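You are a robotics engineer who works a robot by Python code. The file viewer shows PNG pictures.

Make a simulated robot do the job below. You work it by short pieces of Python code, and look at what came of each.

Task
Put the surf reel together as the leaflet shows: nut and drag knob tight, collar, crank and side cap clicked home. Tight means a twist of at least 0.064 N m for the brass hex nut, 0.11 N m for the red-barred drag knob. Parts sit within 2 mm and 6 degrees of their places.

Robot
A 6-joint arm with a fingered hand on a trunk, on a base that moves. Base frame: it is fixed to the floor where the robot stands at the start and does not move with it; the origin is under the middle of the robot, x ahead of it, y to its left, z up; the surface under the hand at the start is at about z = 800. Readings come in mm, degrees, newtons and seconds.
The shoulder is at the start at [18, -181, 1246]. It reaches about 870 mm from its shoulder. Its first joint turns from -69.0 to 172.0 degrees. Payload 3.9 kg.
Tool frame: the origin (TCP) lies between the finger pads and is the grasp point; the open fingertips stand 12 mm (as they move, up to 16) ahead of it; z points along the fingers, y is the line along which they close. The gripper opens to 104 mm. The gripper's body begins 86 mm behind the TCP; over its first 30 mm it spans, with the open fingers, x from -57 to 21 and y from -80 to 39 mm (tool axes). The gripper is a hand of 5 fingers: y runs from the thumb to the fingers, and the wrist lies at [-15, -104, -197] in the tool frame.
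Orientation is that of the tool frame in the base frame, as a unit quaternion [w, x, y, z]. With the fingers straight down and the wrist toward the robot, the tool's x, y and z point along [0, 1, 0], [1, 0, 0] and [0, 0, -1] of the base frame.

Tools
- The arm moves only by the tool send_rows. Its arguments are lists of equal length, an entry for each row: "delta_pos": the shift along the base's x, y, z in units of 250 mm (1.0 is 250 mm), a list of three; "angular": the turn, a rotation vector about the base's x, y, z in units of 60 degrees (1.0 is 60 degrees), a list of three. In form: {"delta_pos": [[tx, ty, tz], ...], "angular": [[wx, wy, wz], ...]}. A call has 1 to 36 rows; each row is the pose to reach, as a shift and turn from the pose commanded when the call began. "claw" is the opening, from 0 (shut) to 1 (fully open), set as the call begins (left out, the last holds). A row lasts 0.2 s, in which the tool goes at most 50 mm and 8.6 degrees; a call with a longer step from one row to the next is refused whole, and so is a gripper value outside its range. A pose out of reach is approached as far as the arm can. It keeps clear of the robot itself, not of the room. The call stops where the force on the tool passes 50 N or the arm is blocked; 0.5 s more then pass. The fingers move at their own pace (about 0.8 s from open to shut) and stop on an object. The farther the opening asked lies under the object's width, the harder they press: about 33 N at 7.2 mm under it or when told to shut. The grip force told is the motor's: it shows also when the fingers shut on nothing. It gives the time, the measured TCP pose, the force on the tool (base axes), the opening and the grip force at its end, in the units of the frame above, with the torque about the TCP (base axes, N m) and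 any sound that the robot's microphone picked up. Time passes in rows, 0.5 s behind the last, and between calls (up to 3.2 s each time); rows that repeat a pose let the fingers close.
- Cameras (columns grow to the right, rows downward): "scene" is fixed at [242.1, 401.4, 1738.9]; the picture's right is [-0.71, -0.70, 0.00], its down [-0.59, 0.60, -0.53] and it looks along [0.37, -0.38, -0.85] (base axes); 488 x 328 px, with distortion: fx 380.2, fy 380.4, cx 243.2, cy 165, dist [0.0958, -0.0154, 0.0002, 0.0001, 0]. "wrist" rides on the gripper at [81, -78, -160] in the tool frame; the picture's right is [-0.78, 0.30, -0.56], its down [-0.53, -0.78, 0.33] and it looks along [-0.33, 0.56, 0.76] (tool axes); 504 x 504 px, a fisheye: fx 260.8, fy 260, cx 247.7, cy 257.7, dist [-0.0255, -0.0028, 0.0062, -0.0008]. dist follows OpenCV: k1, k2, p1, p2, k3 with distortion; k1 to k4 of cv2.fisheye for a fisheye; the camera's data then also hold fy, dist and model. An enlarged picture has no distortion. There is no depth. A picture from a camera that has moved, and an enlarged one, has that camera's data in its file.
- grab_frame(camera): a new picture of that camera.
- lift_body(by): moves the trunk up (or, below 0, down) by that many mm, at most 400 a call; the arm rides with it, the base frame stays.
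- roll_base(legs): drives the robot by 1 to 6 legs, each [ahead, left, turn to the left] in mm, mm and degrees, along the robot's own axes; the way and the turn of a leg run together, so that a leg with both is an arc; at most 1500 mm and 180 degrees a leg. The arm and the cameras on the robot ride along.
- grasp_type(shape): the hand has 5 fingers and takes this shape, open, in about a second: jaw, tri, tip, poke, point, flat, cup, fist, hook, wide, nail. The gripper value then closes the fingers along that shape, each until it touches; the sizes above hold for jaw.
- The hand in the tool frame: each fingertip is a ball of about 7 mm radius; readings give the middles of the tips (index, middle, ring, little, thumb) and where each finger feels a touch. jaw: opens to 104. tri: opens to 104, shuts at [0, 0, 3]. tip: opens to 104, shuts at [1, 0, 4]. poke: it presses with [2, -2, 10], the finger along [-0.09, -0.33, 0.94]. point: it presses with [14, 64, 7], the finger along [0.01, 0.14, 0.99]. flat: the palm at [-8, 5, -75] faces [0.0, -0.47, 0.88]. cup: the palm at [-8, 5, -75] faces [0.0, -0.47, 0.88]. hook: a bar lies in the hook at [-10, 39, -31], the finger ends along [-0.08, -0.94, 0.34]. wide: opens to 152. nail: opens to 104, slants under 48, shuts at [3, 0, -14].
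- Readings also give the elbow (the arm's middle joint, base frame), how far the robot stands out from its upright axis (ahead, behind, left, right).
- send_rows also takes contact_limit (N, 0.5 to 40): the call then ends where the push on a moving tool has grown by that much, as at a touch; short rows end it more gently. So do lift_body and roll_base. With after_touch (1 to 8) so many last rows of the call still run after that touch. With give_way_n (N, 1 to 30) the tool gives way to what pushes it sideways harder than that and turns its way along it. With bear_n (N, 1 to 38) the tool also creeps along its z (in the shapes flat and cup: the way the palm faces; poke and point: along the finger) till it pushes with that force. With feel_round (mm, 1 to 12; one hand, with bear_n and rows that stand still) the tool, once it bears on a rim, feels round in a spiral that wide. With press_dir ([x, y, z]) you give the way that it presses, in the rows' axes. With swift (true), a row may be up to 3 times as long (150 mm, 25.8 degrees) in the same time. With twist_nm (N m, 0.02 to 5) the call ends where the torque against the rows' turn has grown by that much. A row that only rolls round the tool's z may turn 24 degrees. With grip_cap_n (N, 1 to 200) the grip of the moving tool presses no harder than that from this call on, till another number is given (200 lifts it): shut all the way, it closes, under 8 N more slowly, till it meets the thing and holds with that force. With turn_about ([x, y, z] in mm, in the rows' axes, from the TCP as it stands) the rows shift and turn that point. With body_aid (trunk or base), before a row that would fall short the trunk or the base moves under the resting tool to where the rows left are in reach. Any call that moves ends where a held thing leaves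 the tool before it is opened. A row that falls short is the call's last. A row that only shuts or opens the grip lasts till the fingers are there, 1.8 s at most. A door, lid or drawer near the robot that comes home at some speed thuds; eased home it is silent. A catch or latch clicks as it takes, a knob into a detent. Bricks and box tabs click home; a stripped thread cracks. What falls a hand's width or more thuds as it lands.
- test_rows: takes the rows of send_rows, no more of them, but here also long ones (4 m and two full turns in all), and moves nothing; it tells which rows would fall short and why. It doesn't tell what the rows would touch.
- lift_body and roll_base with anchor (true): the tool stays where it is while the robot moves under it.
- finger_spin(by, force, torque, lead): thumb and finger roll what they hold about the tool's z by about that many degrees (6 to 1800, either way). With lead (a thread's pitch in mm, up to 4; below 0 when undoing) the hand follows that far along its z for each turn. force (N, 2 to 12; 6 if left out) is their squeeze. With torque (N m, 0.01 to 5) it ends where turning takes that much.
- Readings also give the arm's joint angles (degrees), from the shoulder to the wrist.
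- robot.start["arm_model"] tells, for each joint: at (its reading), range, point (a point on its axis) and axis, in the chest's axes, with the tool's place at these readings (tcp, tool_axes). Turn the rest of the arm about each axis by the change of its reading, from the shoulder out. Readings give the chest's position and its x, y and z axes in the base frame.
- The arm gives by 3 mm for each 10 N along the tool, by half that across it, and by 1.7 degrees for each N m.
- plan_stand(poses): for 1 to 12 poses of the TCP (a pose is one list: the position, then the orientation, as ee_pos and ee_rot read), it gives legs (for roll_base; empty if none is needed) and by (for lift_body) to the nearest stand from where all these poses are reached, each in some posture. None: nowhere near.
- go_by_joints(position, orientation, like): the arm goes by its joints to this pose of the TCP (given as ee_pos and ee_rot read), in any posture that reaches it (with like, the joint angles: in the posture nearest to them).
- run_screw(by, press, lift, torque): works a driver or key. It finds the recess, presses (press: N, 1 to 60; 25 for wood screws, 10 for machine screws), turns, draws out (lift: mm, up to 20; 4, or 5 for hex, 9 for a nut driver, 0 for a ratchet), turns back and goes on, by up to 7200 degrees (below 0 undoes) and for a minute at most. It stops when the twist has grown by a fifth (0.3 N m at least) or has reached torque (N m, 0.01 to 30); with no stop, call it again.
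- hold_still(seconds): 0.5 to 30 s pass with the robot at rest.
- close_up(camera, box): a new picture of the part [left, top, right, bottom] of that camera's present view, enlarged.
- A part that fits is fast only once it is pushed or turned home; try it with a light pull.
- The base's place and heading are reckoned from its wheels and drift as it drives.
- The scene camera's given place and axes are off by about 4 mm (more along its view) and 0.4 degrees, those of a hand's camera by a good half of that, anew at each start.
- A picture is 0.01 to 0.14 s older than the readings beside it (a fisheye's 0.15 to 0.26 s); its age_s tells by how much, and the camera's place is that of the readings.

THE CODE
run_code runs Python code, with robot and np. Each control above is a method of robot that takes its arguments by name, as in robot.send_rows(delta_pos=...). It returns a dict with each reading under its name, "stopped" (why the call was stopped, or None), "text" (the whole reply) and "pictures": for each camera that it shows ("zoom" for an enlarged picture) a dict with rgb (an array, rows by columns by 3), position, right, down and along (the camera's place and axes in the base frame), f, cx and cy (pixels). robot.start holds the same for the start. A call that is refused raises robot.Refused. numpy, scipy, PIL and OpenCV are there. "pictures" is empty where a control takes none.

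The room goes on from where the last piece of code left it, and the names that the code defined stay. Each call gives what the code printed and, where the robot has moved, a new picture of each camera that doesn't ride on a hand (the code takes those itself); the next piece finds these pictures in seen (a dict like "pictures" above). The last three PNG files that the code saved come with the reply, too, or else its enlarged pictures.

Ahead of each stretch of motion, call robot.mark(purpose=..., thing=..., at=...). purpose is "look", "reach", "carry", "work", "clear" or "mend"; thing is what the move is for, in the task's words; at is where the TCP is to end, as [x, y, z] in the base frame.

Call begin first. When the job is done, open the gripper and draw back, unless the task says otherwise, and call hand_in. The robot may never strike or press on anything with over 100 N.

Request:
begin()

```text
The code runs in /workdir/runs/start0.
time: 0.0
ee_pos: [577.3, -370.2, 1064.9]
ee_rot: [-0.002, 0.707, 0.707, 0.0]
force: [-0.6, -0.5, -1.0]
torque: [0.0, -0.01, -0.01]
gripper_width: 103.5
grasp_force: 0.2
shape: jaw
fingertips: [[6.5, 58.0, 2.7], [-11.3, 58.5, 3.2], [-28.6, 58.2, -0.2], [-42.7, 57.2, -19.4], [0.5, -59.0, 2.2]]
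joint angles: [46.3, 24.7, 0.0, 95.2, 24.9, -102.1, 2.1]
elbow: [248.1, -320.2, 1050.0]
trunk travel left (down, up): [-350.0, 107.0]
robot x, y, heading: [-7.5, 0.4, 0.3]
stands out: [654.0, 284.0, 284.0, 433.0]
chest position: [-19.6, -1.8, 1245.6]
chest axes: [[0.9994, 0.0001, -0.0333], [0.0, 1.0, 0.003], [0.0333, -0.003, 0.9994]]
at 0 s; pictures: scene
```

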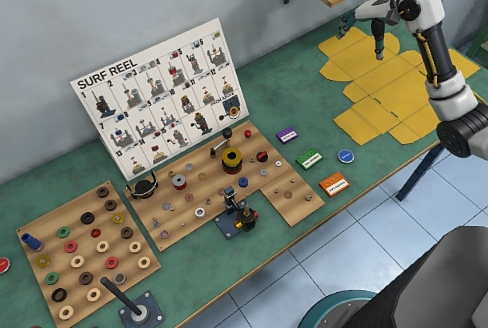

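```python
from PIL import Image
import cv2
def save(p,name,scale=1):
    im=Image.fromarray(np.asarray(p['rgb']).astype(np.uint8))
    if scale!=1: im=im.resize((int(im.width*scale),int(im.height*scale)),Image.LANCZOS)
    im.save(name)
r=robot.close_up(camera='scene',box=[65,10,255,185]); z=r['pictures']['zoom']; save(z,'a.png'); print({k:v for k,v in z.items() if k!='rgb'}, z['rgb'].shape)
r=robot.close_up(camera='scene',box=[115,115,335,255]); z=r['pictures']['zoom']; save(z,'b.png'); print(z['rgb'].shape)
r=robot.grab_frame(camera='wrist'); z=r['pictures']['wrist']; save(z,'c.png',2);print({k:v for k,v in z.items() if k!='rgb'})
print(robot.start.keys()); print(robot.start['arm_model'])
```

```text
{'position': array([ 242.1,  401.4, 1738.9]), 'right': array([-0.7146, -0.6996,  0.    ]), 'down': array([-0.5917,  0.6044, -0.5335]), 'along': array([ 0.3732, -0.3812, -0.8458]), 'f': 721.3, 'cx': 398.5, 'cy': 289.5, 'age_s': 0.089} (327, 488, 3)
(327, 488, 3)
{'position': array([ 497.9, -290.2, 1225.5]), 'right': array([ 0.2969, -0.7766,  0.5558]), 'down': array([-0.777 , -0.5348, -0.332 ]), 'along': array([ 0.555 , -0.3332, -0.7622]), 'f': 260.8, 'cx': 247.7, 'cy': 257.7, 'fy': 260.0, 'dist': array([-0.0255, -0.0028,  0.0062, -0.0008]), 'model': 'fisheye', 'age_s': 0.224}
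dict_keys(['stopped', 'text', 'time', 'ee_pos', 'ee_rot', 'force', 'torque', 'gripper_width', 'grasp_force', 'shape', 'fingertips', 'joint angles', 'elbow', 'trunk travel left (down, up)', 'robot x, y, heading', 'stands out', 'chest position', 'chest axes', 'pictures', 'arm_model'])
{'at': [46.28, 24.66, 0.0, 95.16, 24.93, -102.11, 2.12], 'range': [[-66.0, 170.0], [-23.0, 147.0], [0.0, 0.0], [2.0, 144.0], [-164.0, 164.0], [-115.0, 115.0], [-172.0, 172.0]], 'point': [[38.0, -107.8, 1.4], [37.9, -177.5, 1.6], [103.2, -219.1, -60.6], [276.2, -316.2, -183.9], [358.6, -324.8, -125.2], [489.7, -378.3, 36.7], [524.3, -378.5, -6.1]], 'axis': [[-0.0001, -1.0, 0.003], [-0.69, -0.0021, -0.7238], [0.0, 0.0, 0.0], [-0.3021, -0.9079, 0.2906], [0.628, 0.0398, 0.7772], [0.0284, -0.9992, 0.0282], [0.6286, -0.0041, -0.7777]], 'slides': [False, False, False, False, False, False, False], 'tcp': [600.8, -364.3, -156.9], 'tool_axes': [[0.0004, 1.0, -0.005], [0.9994, -0.0002, 0.034], [0.034, -0.005, -0.9994]]}
at 0 s; pictures: a.png, b.png, c.png
```

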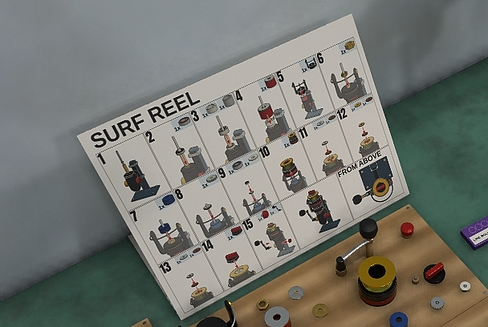

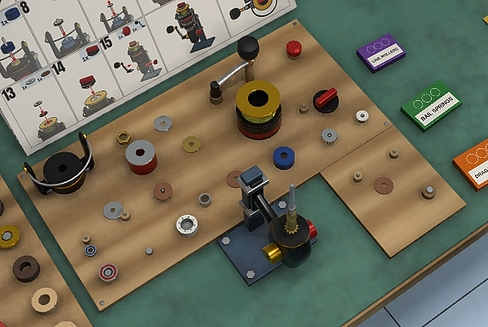

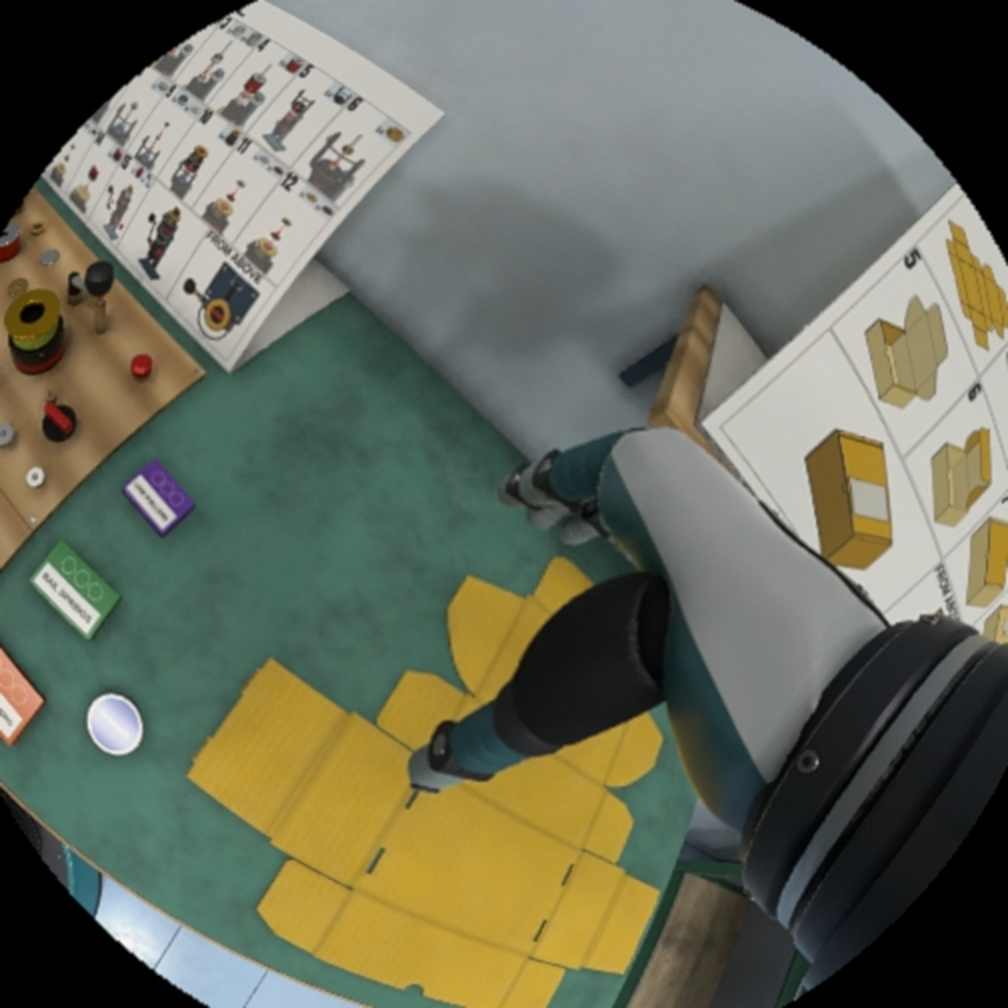

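```python
S=robot.start['pictures']['scene']
print({k:v for k,v in S.items() if k!='rgb'})
def cam_R(p): return np.array([p['right'],p['down'],p['along']],float)
def zoom(cam,box):
    return robot.close_up(camera=cam,box=[float(b) for b in box])['pictures']['zoom']
z=zoom('scene',[100,60,181,114.5]); print({k:v for k,v in z.items() if k!='rgb'},z['rgb'].shape)
save(z,'a.png',2)
z=zoom('scene',[100,60,141,87.5]); print({k:v for k,v in z.items() if k!='rgb'},z['rgb'].shape)
save(z,'b.png',2)
```

```text
{'position': array([ 242.1,  401.4, 1738.9]), 'right': array([-0.7146, -0.6996,  0.    ]), 'down': array([-0.5917,  0.6044, -0.5335]), 'along': array([ 0.3732, -0.3812, -0.8458]), 'f': 380.2, 'cx': 243.2, 'cy': 165.0, 'fy': 380.4, 'dist': array([ 0.0958, -0.0154,  0.0002,  0.0001,  0.    ]), 'model': 'radial', 'age_s': 0.089}
{'position': array([ 242.1,  401.4, 1738.9]), 'right': array([-0.7146, -0.6996,  0.    ]), 'down': array([-0.5917,  0.6044, -0.5335]), 'along': array([ 0.3732, -0.3812, -0.8458]), 'f': 2297.4, 'cx': 856.6, 'cy': 627.9, 'age_s': 0.089} (327, 488, 3)
{'position': array([ 242.1,  401.4, 1738.9]), 'right': array([-0.7146, -0.6996,  0.    ]), 'down': array([-0.5917,  0.6044, -0.5335]), 'along': array([ 0.3732, -0.3812, -0.8458]), 'f': 4561.2, 'cx': 1693.7, 'cy': 1242.0, 'age_s': 0.089} (327, 488, 3)
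at 0 s; pictures: a.png, b.png
```

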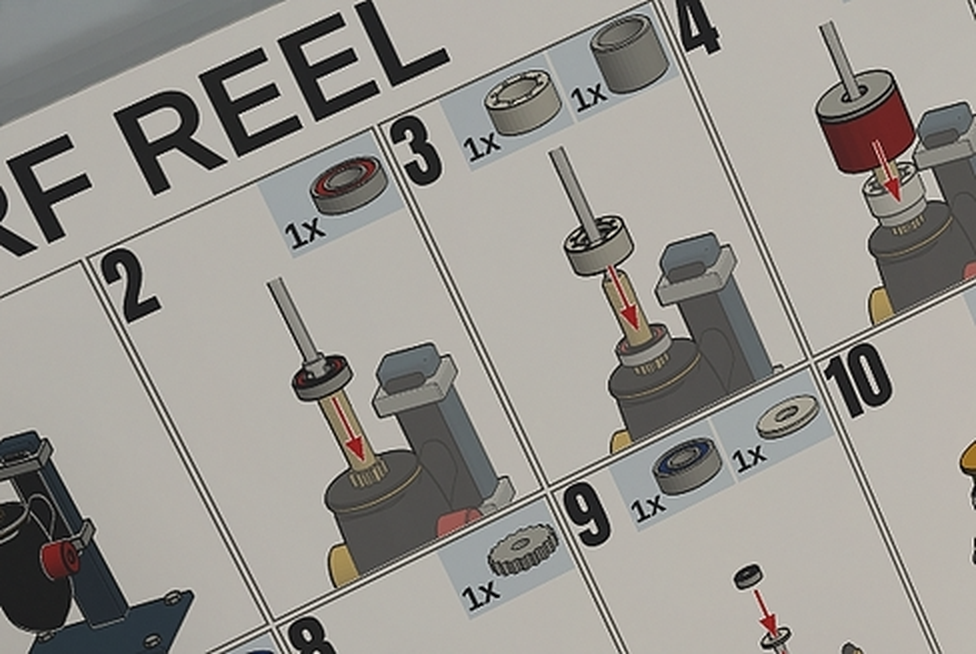

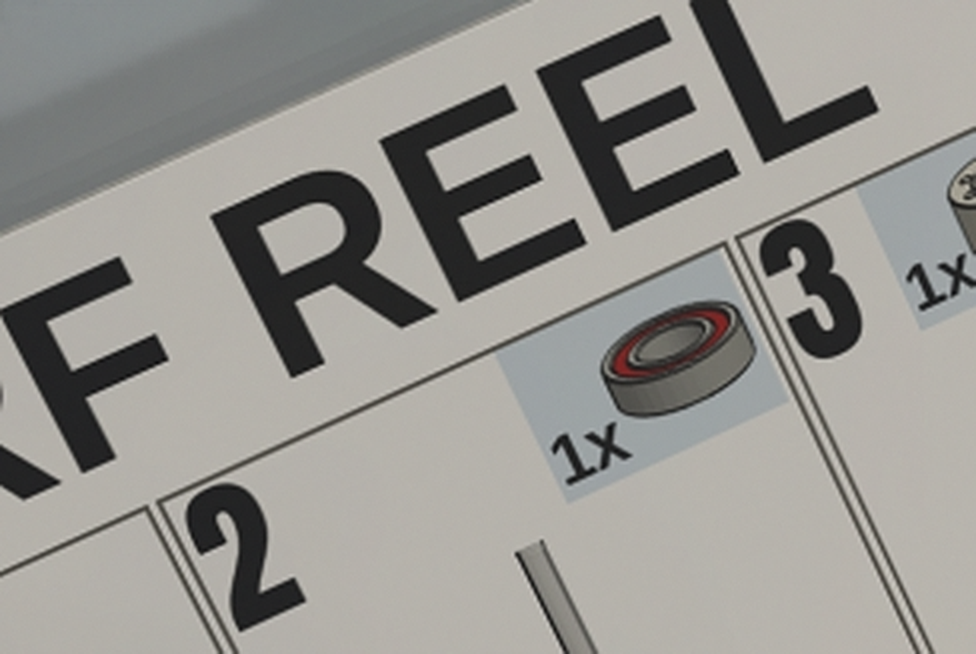

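```python
F=2600.
def mosaic(box,tw=72,th=48,cam='scene'):
    tiles=[]
    l,t,r_,b=box
    y=t
    while True:
        x=l
        while True:
            xx=min(x,488-tw); yy=min(y,328-th)
            tiles.append(zoom(cam,[xx,yy,xx+tw,yy+th]))
            if x+tw>=r_: break
            x+=tw-8
        if y+th>=b: break
        y+=th-6
    return tiles
def sample(tiles,dirs):
    # dirs: HxWx3 in the camera frame
    H,W=dirs.shape[:2]
    out=np.zeros((H,W,3),np.float32); wt=np.zeros((H,W),np.float32)
    xn=dirs[...,0]/dirs[...,2]; yn=dirs[...,1]/dirs[...,2]
    for z in tiles:
        u=(xn*z['f']+z['cx']).astype(np.float32); v=(yn*z['f']+z['cy']).astype(np.float32)
        h,w=z['rgb'].shape[:2]
        m=np.minimum(np.minimum(u,w-1-u),np.minimum(v,h-1-v))
        if m.max()<=0: continue
        m=np.clip(m,0,30)
        im=cv2.remap(np.asarray(z['rgb']).astype(np.uint8),u,v,cv2.INTER_CUBIC).astype(np.float32)
        out+=im*m[...,None]; wt+=m
    return (out/np.maximum(wt,1e-6)[...,None]).clip(0,255).astype(np.uint8)
T0=mosaic([10,10,370,328])
print(len(T0))
SC=np.array(S['position']); SR=cam_R(S)
U,_,Vt=np.linalg.svd(SR); SR=U@Vt
def undist(u,v):
    K=np.array([[380.2,0,243.2],[0,380.4,165],[0,0,1]])
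    return cv2.undistortPoints(np.array([[[u,v]]],float),K,np.array(S['dist'])).ravel()
# leaflet corners
cs=[(69.5,82),(218.5,17.5),(246.5,113.5),(128,180)]
cn=np.array([undist(*c) for c in cs],np.float32)
W_,H_=2400,1560
Hm=cv2.getPerspectiveTransform(np.array([[0,0],[W_,0],[W_,H_],[0,H_]],np.float32),cn)
gx,gy=np.meshgrid(np.arange(W_),np.arange(H_))
d=np.stack([gx,gy,np.ones_like(gx)],-1)@Hm.T
leaf=sample(T0,d)
Image.fromarray(leaf).save('leaf.png')
Image.fromarray(leaf[150:1150,:1250]).save('a.png')
Image.fromarray(leaf[150:1150,1150:]).save('b.png')
```

```text
48
at 0 s; pictures: a.png, b.png
```

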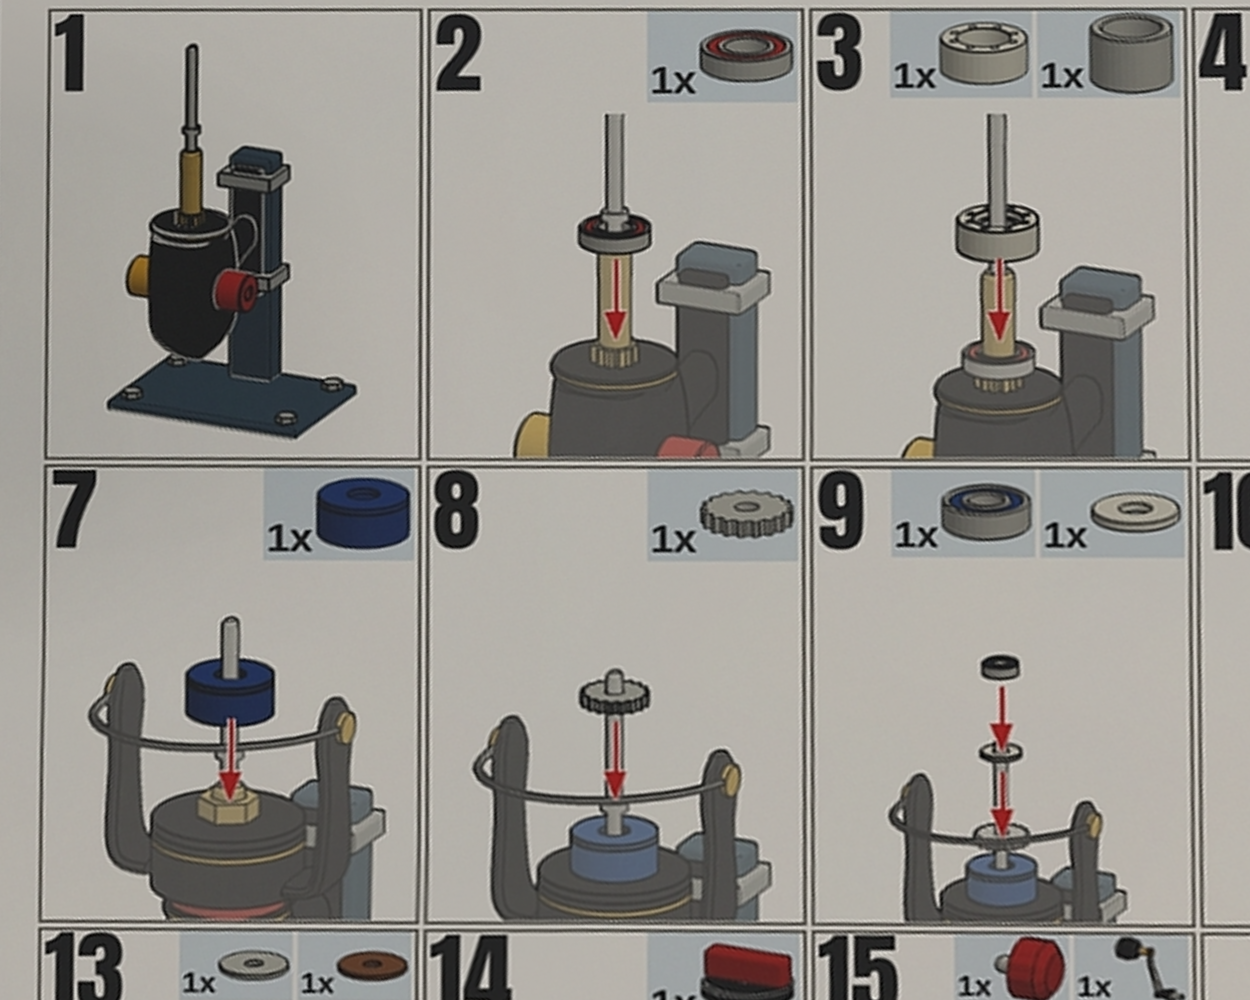

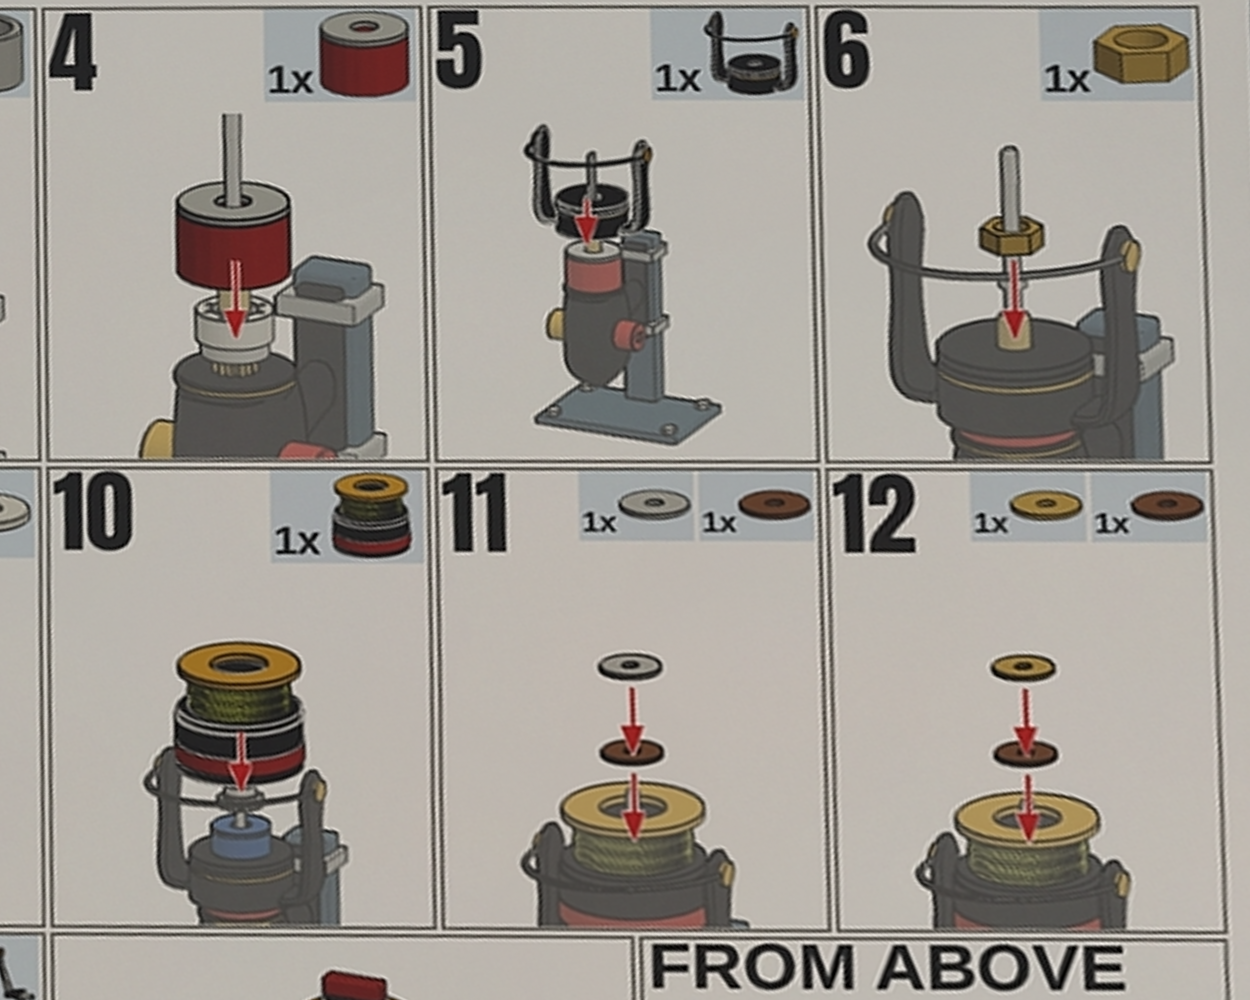

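```python
Image.fromarray(leaf[1050:,:1250]).save('a.png')
Image.fromarray(leaf[1050:,1150:]).save('b.png')
def view(tiles,u0,v0,u1,v1,f):
    a=undist(u0,v0); b=undist(u1,v1)
    xs=np.arange(a[0]*f,b[0]*f); ys=np.arange(a[1]*f,b[1]*f)
    gx,gy=np.meshgrid(xs,ys)
    d=np.stack([gx/f,gy/f,np.ones_like(gx)],-1)
    return {'rgb':sample(tiles,d),'f':f,'cx':-xs[0],'cy':-ys[0],'position':SC,'right':SR[0],'down':SR[1],'along':SR[2]}
V=view(T0,118,118,332,258,2600)
save(V,'c.png'); print(V['rgb'].shape,V['cx'],V['cy'])
```

```text
(947, 1448, 3) 846.6867217394813 317.72908248339934
at 0 s; pictures: a.png, b.png, c.png
```

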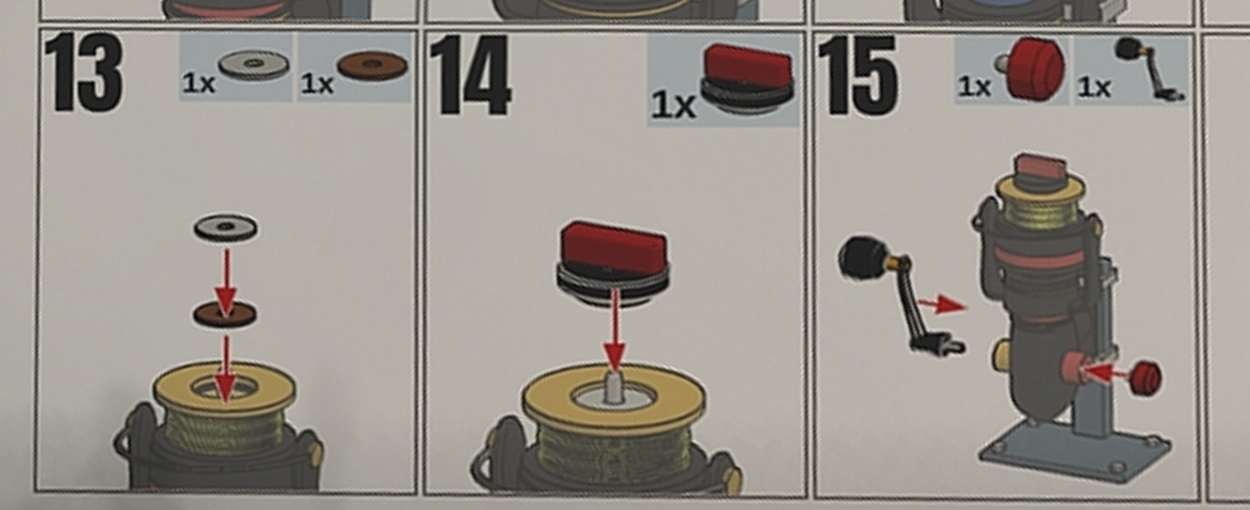

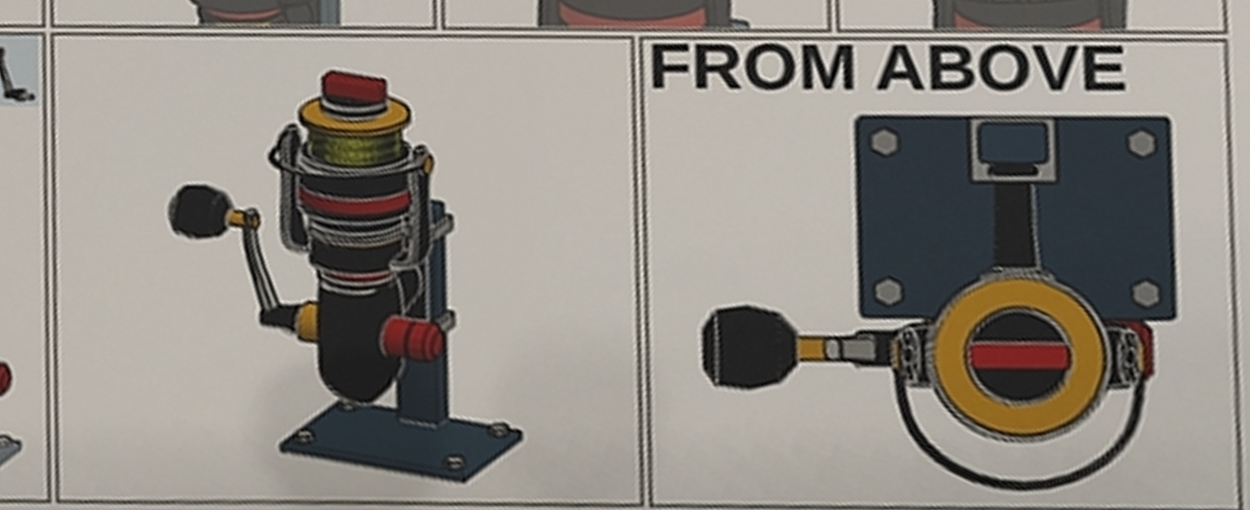

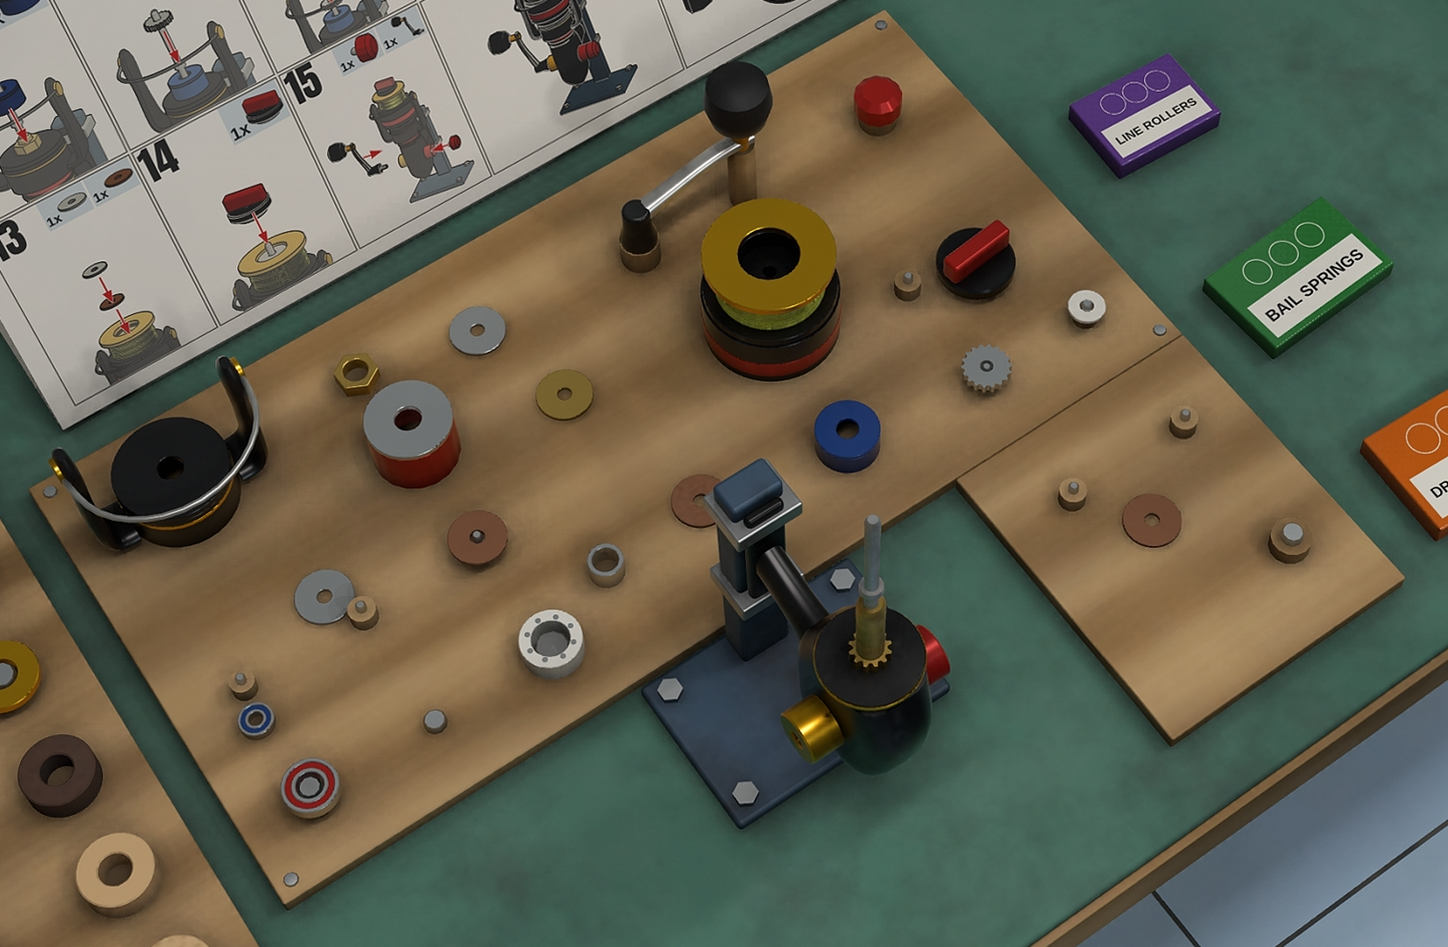

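```python
def ray(p,u,v):
    R=cam_R(p)
    if p.get('model')=='fisheye':
        K=np.array([[p['f'],0,p['cx']],[0,p['fy'],p['cy']],[0,0,1]])
        n=cv2.fisheye.undistortPoints(np.array([[[u,v]]],float),K,np.array(p['dist'],float)).ravel()
        d=np.array([n[0],n[1],1])
    else: d=np.array([(u-p['cx'])/p['f'],(v-p['cy'])/p['f'],1])
    d=d@R
    return np.array(p['position'],float),d/np.linalg.norm(d)
def onz(p,u,v,z):
    o,d=ray(p,u,v); return o+d*(z-o[2])/d[2]
def proj(p,X):
    X=np.atleast_2d(np.array(X,float)); c=(X-np.array(p['position']))@cam_R(p).T
    if p.get('model')=='fisheye':
        r=np.hypot(c[:,0],c[:,1]); th=np.arctan2(r,c[:,2]); k=p['dist']
        td=th*(1+k[0]*th**2+k[1]*th**4+k[2]*th**6+k[3]*th**8)
        return np.stack([p['f']*td*c[:,0]/np.maximum(r,1e-9)+p['cx'],p['fy']*td*c[:,1]/np.maximum(r,1e-9)+p['cy']],-1)
    return np.stack([p['f']*c[:,0]/c[:,2]+p['cx'],p['f']*c[:,1]/c[:,2]+p['cy']],-1)
np.set_printoptions(precision=1,suppress=True,linewidth=160)
pts={'board_c1':(885,11),'board_c2':(31,490),'board_c3':(288,903),'board_c4':(1181,336),'b5':(1404,577),'b6':(1171,738),'b7':(957,482),
'pl1':(642,690),'pl2':(741,823),'pl3':(950,685),'pl4':(853,560),
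'bearing':(310,783),'sleeve':(605,558),'clutch':(551,636),'steel1':(477,329),'steel2':(324,596),'brass':(564,393),'br1':(699,500),'br2':(1152,519),'br3':(477,536),'bluebear':(255,718),'white':(1086,306),'gear':(986,366),'bluecap':(847,428),'nut':(357,371)}
for k,(u,v) in pts.items(): print(k,onz(V,u,v,808))
# top-down
def topdown(tiles,x0,x1,y0,y1,z,s):
    xs=np.arange(x1,x0,-1/s); ys=np.arange(y1,y0,-1/s)
    gy,gx=np.meshgrid(ys,xs)
    X=np.stack([gx,gy,np.full_like(gx,z)],-1)
    return sample(tiles,(X-SC)@SR.T)
Image.fromarray(topdown(T0,380,880,-200,420,808,2.2)).save('a.png')
V2=view(T0,208,180,268,240,6500); save(V2,'b.png'); print(V2['rgb'].shape)
```

```text
board_c1 [ 756.4 -148.9  808. ]
board_c2 [831.8 272.8 808. ]
board_c3 [621.4 310.  808. ]
board_c4 [ 545.8 -110.2  808. ]
b5 [408.8 -86.2 808. ]
b6 [430.3  31.1 808. ]
b7 [565.5   6.9 808. ]
pl1 [590.1 159.5 808. ]
pl2 [523.7 170.7 808. ]
pl3 [506.1  74.3 808. ]
pl4 [570.9  61.9 808. ]
bearing [652.4 274.2 808. ]
sleeve [642.4 130.7 808. ]
clutch [632.4 168.8 808. ]
steel1 [760.4  95.  808. ]
steel2 [709.7 220.1 808. ]
brass [710.9  90.5 808. ]
br1 [634.5  86.1 808. ]
br2 [497.6 -35.7 808. ]
br3 [686.5 159.9 808. ]
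bluebear [688.3 272.  808. ]
white [584.4 -93.4 808. ]
gear [594.5 -41.9 808. ]
bluecap [615.2  20.2 808. ]
nut [780.7 143.8 808. ]
(1021, 1024, 3)
at 0 s; pictures: a.png, b.png
```

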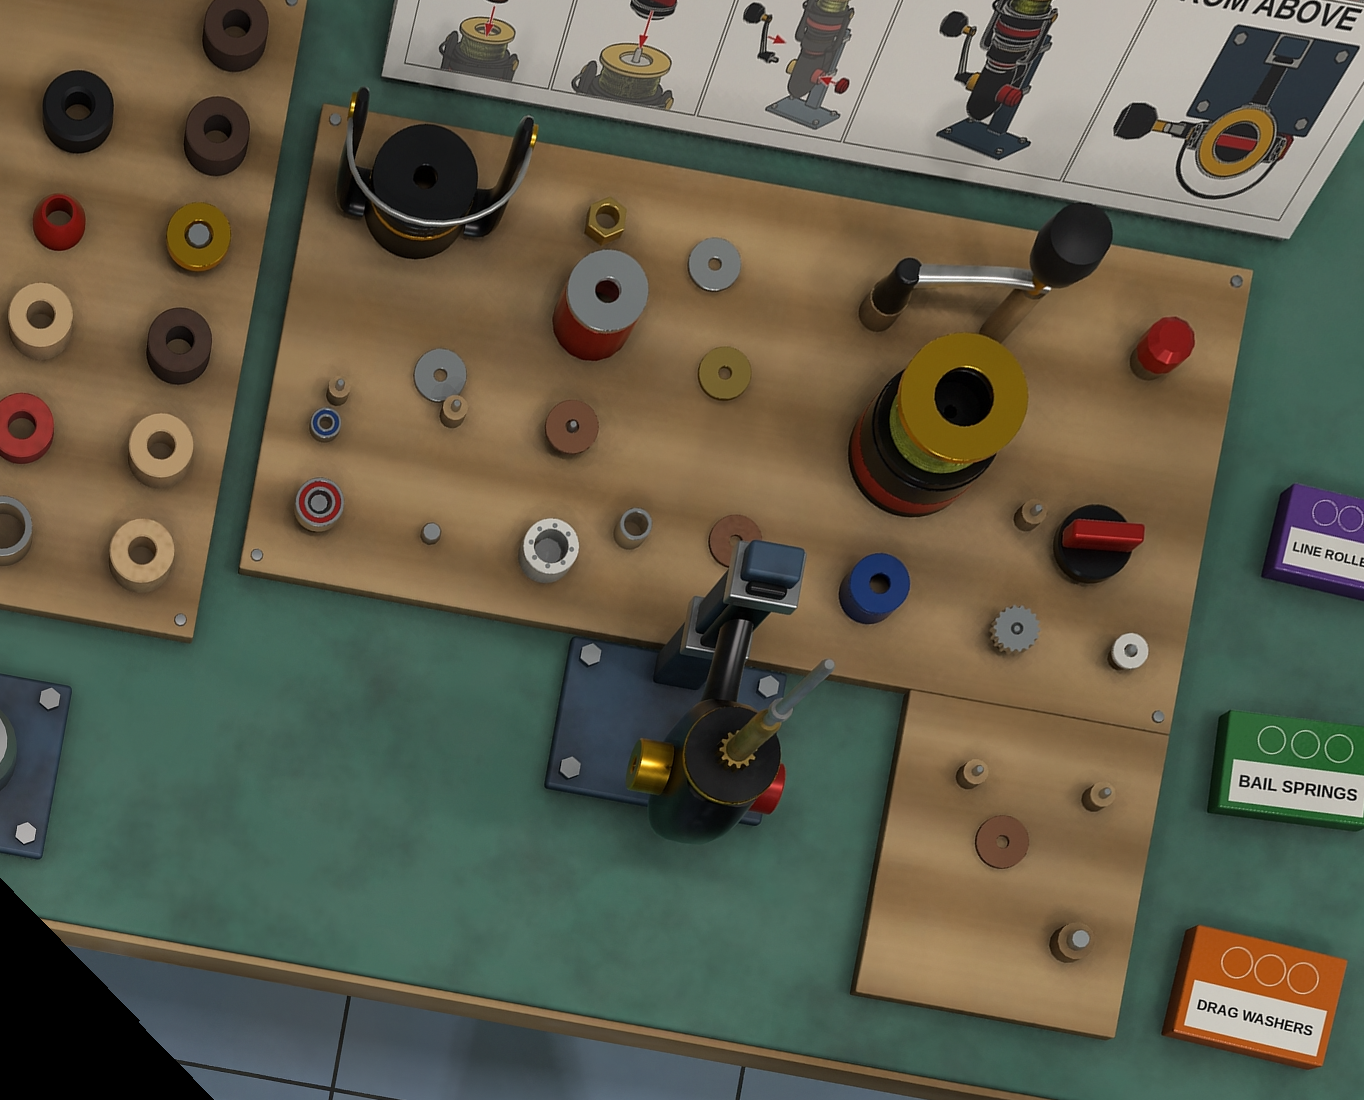

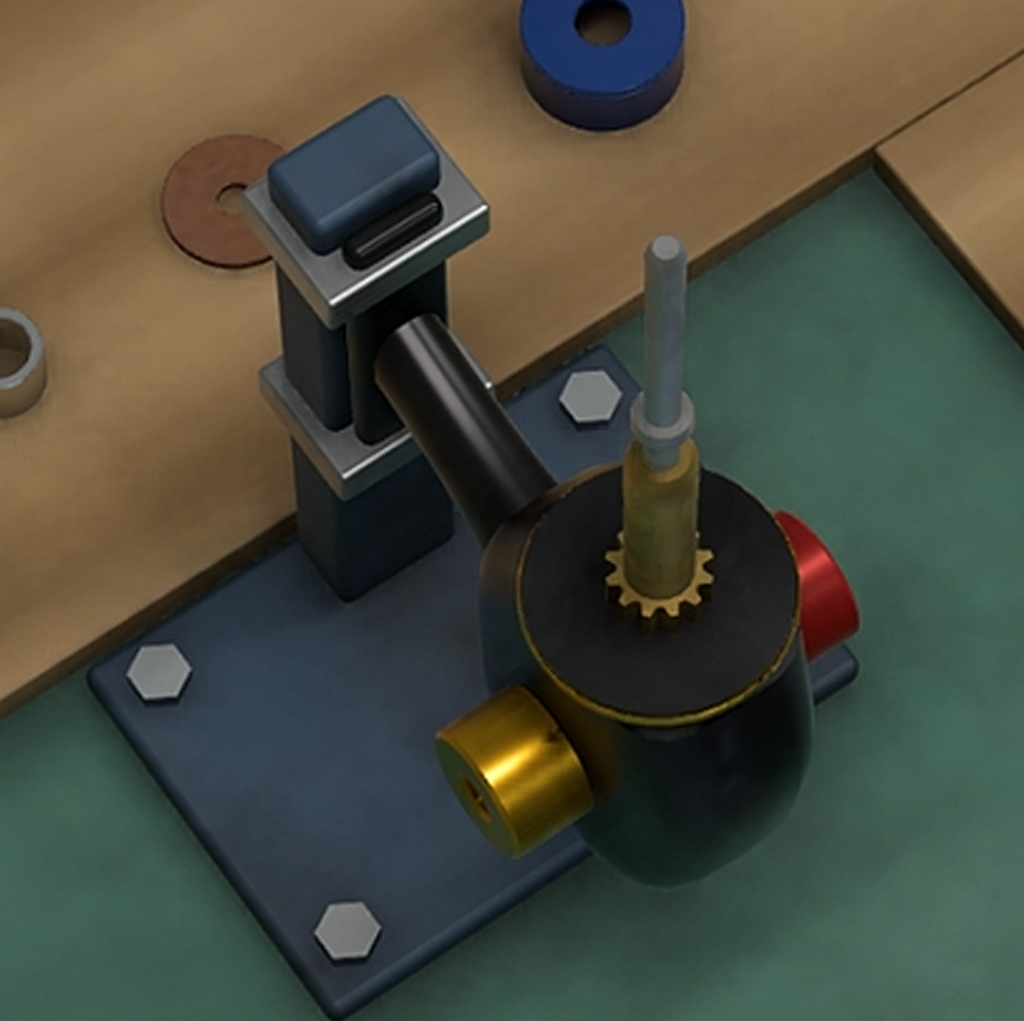

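```python
def closest_on_axis(p,u,v,xy):
    o,d=ray(p,u,v); t=np.dot(np.array(xy)-o[:2],d[:2])/np.dot(d[:2],d[:2]); X=o+t*d
    return X, np.cross(d[:2]/np.linalg.norm(d[:2]),np.array(xy)-X[:2])
AX=np.array([503,124.6])
for k,(u,v) in {'top':(665,250),'collar':(662,415),'brass':(661,462),'pinion':(660,572),'body':(660,592)}.items():
    print(k,closest_on_axis(V2,u,v,AX))
def crop3(X,half,px=330,tiles=None):
    c=(np.array(X,float)-SC)@SR.T; f=px/2/half*c[2]
    gx,gy=np.meshgrid(np.arange(px)-px/2,np.arange(px)-px/2)
    d=np.stack([gx/f+c[0]/c[2],gy/f+c[1]/c[2],np.ones_like(gx)],-1)
    return {'rgb':sample(tiles or T0,d),'f':f,'cx':px/2-f*c[0]/c[2],'cy':px/2-f*c[1]/c[2],'position':SC,'right':SR[0],'down':SR[1],'along':SR[2]}
def sheet(ims,n,name):
    h=max(i.shape[0] for i in ims); w=max(i.shape[1] for i in ims)
    rows=(len(ims)+n-1)//n
    o=np.zeros((rows*h,n*w,3),np.uint8)
    for k,i in enumerate(ims): o[k//n*h:k//n*h+i.shape[0],k%n*w:k%n*w+i.shape[1]]=i
    Image.fromarray(o).save(name)
L=[(310,787),(605,563),(551,642),(412,432),(357,373),(847,435),(986,369),(1086,308),(255,719),(477,538),(334,600),(976,262)]
sheet([crop3(onz(V,u,v,808),26)['rgb'] for u,v in L],4,'a.png')
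L=[(160,460),(770,285),(690,165),(878,105)]
sheet([crop3(onz(V,u,v,808),h,660)['rgb'] for (u,v),h in zip(L,[65,55,62,25])],2,'b.png')
```

```text
top (array([ 502.4,  124.1, 1017.3]), array(0.8))
collar (array([502.4, 124.1, 971. ]), array(0.8))
brass (array([502.5, 124.1, 957. ]), array(0.7))
pinion (array([502.4, 124. , 922.7]), array(0.9))
body (array([502.3, 124. , 916.2]), array(0.9))
at 0 s; pictures: a.png, b.png
```

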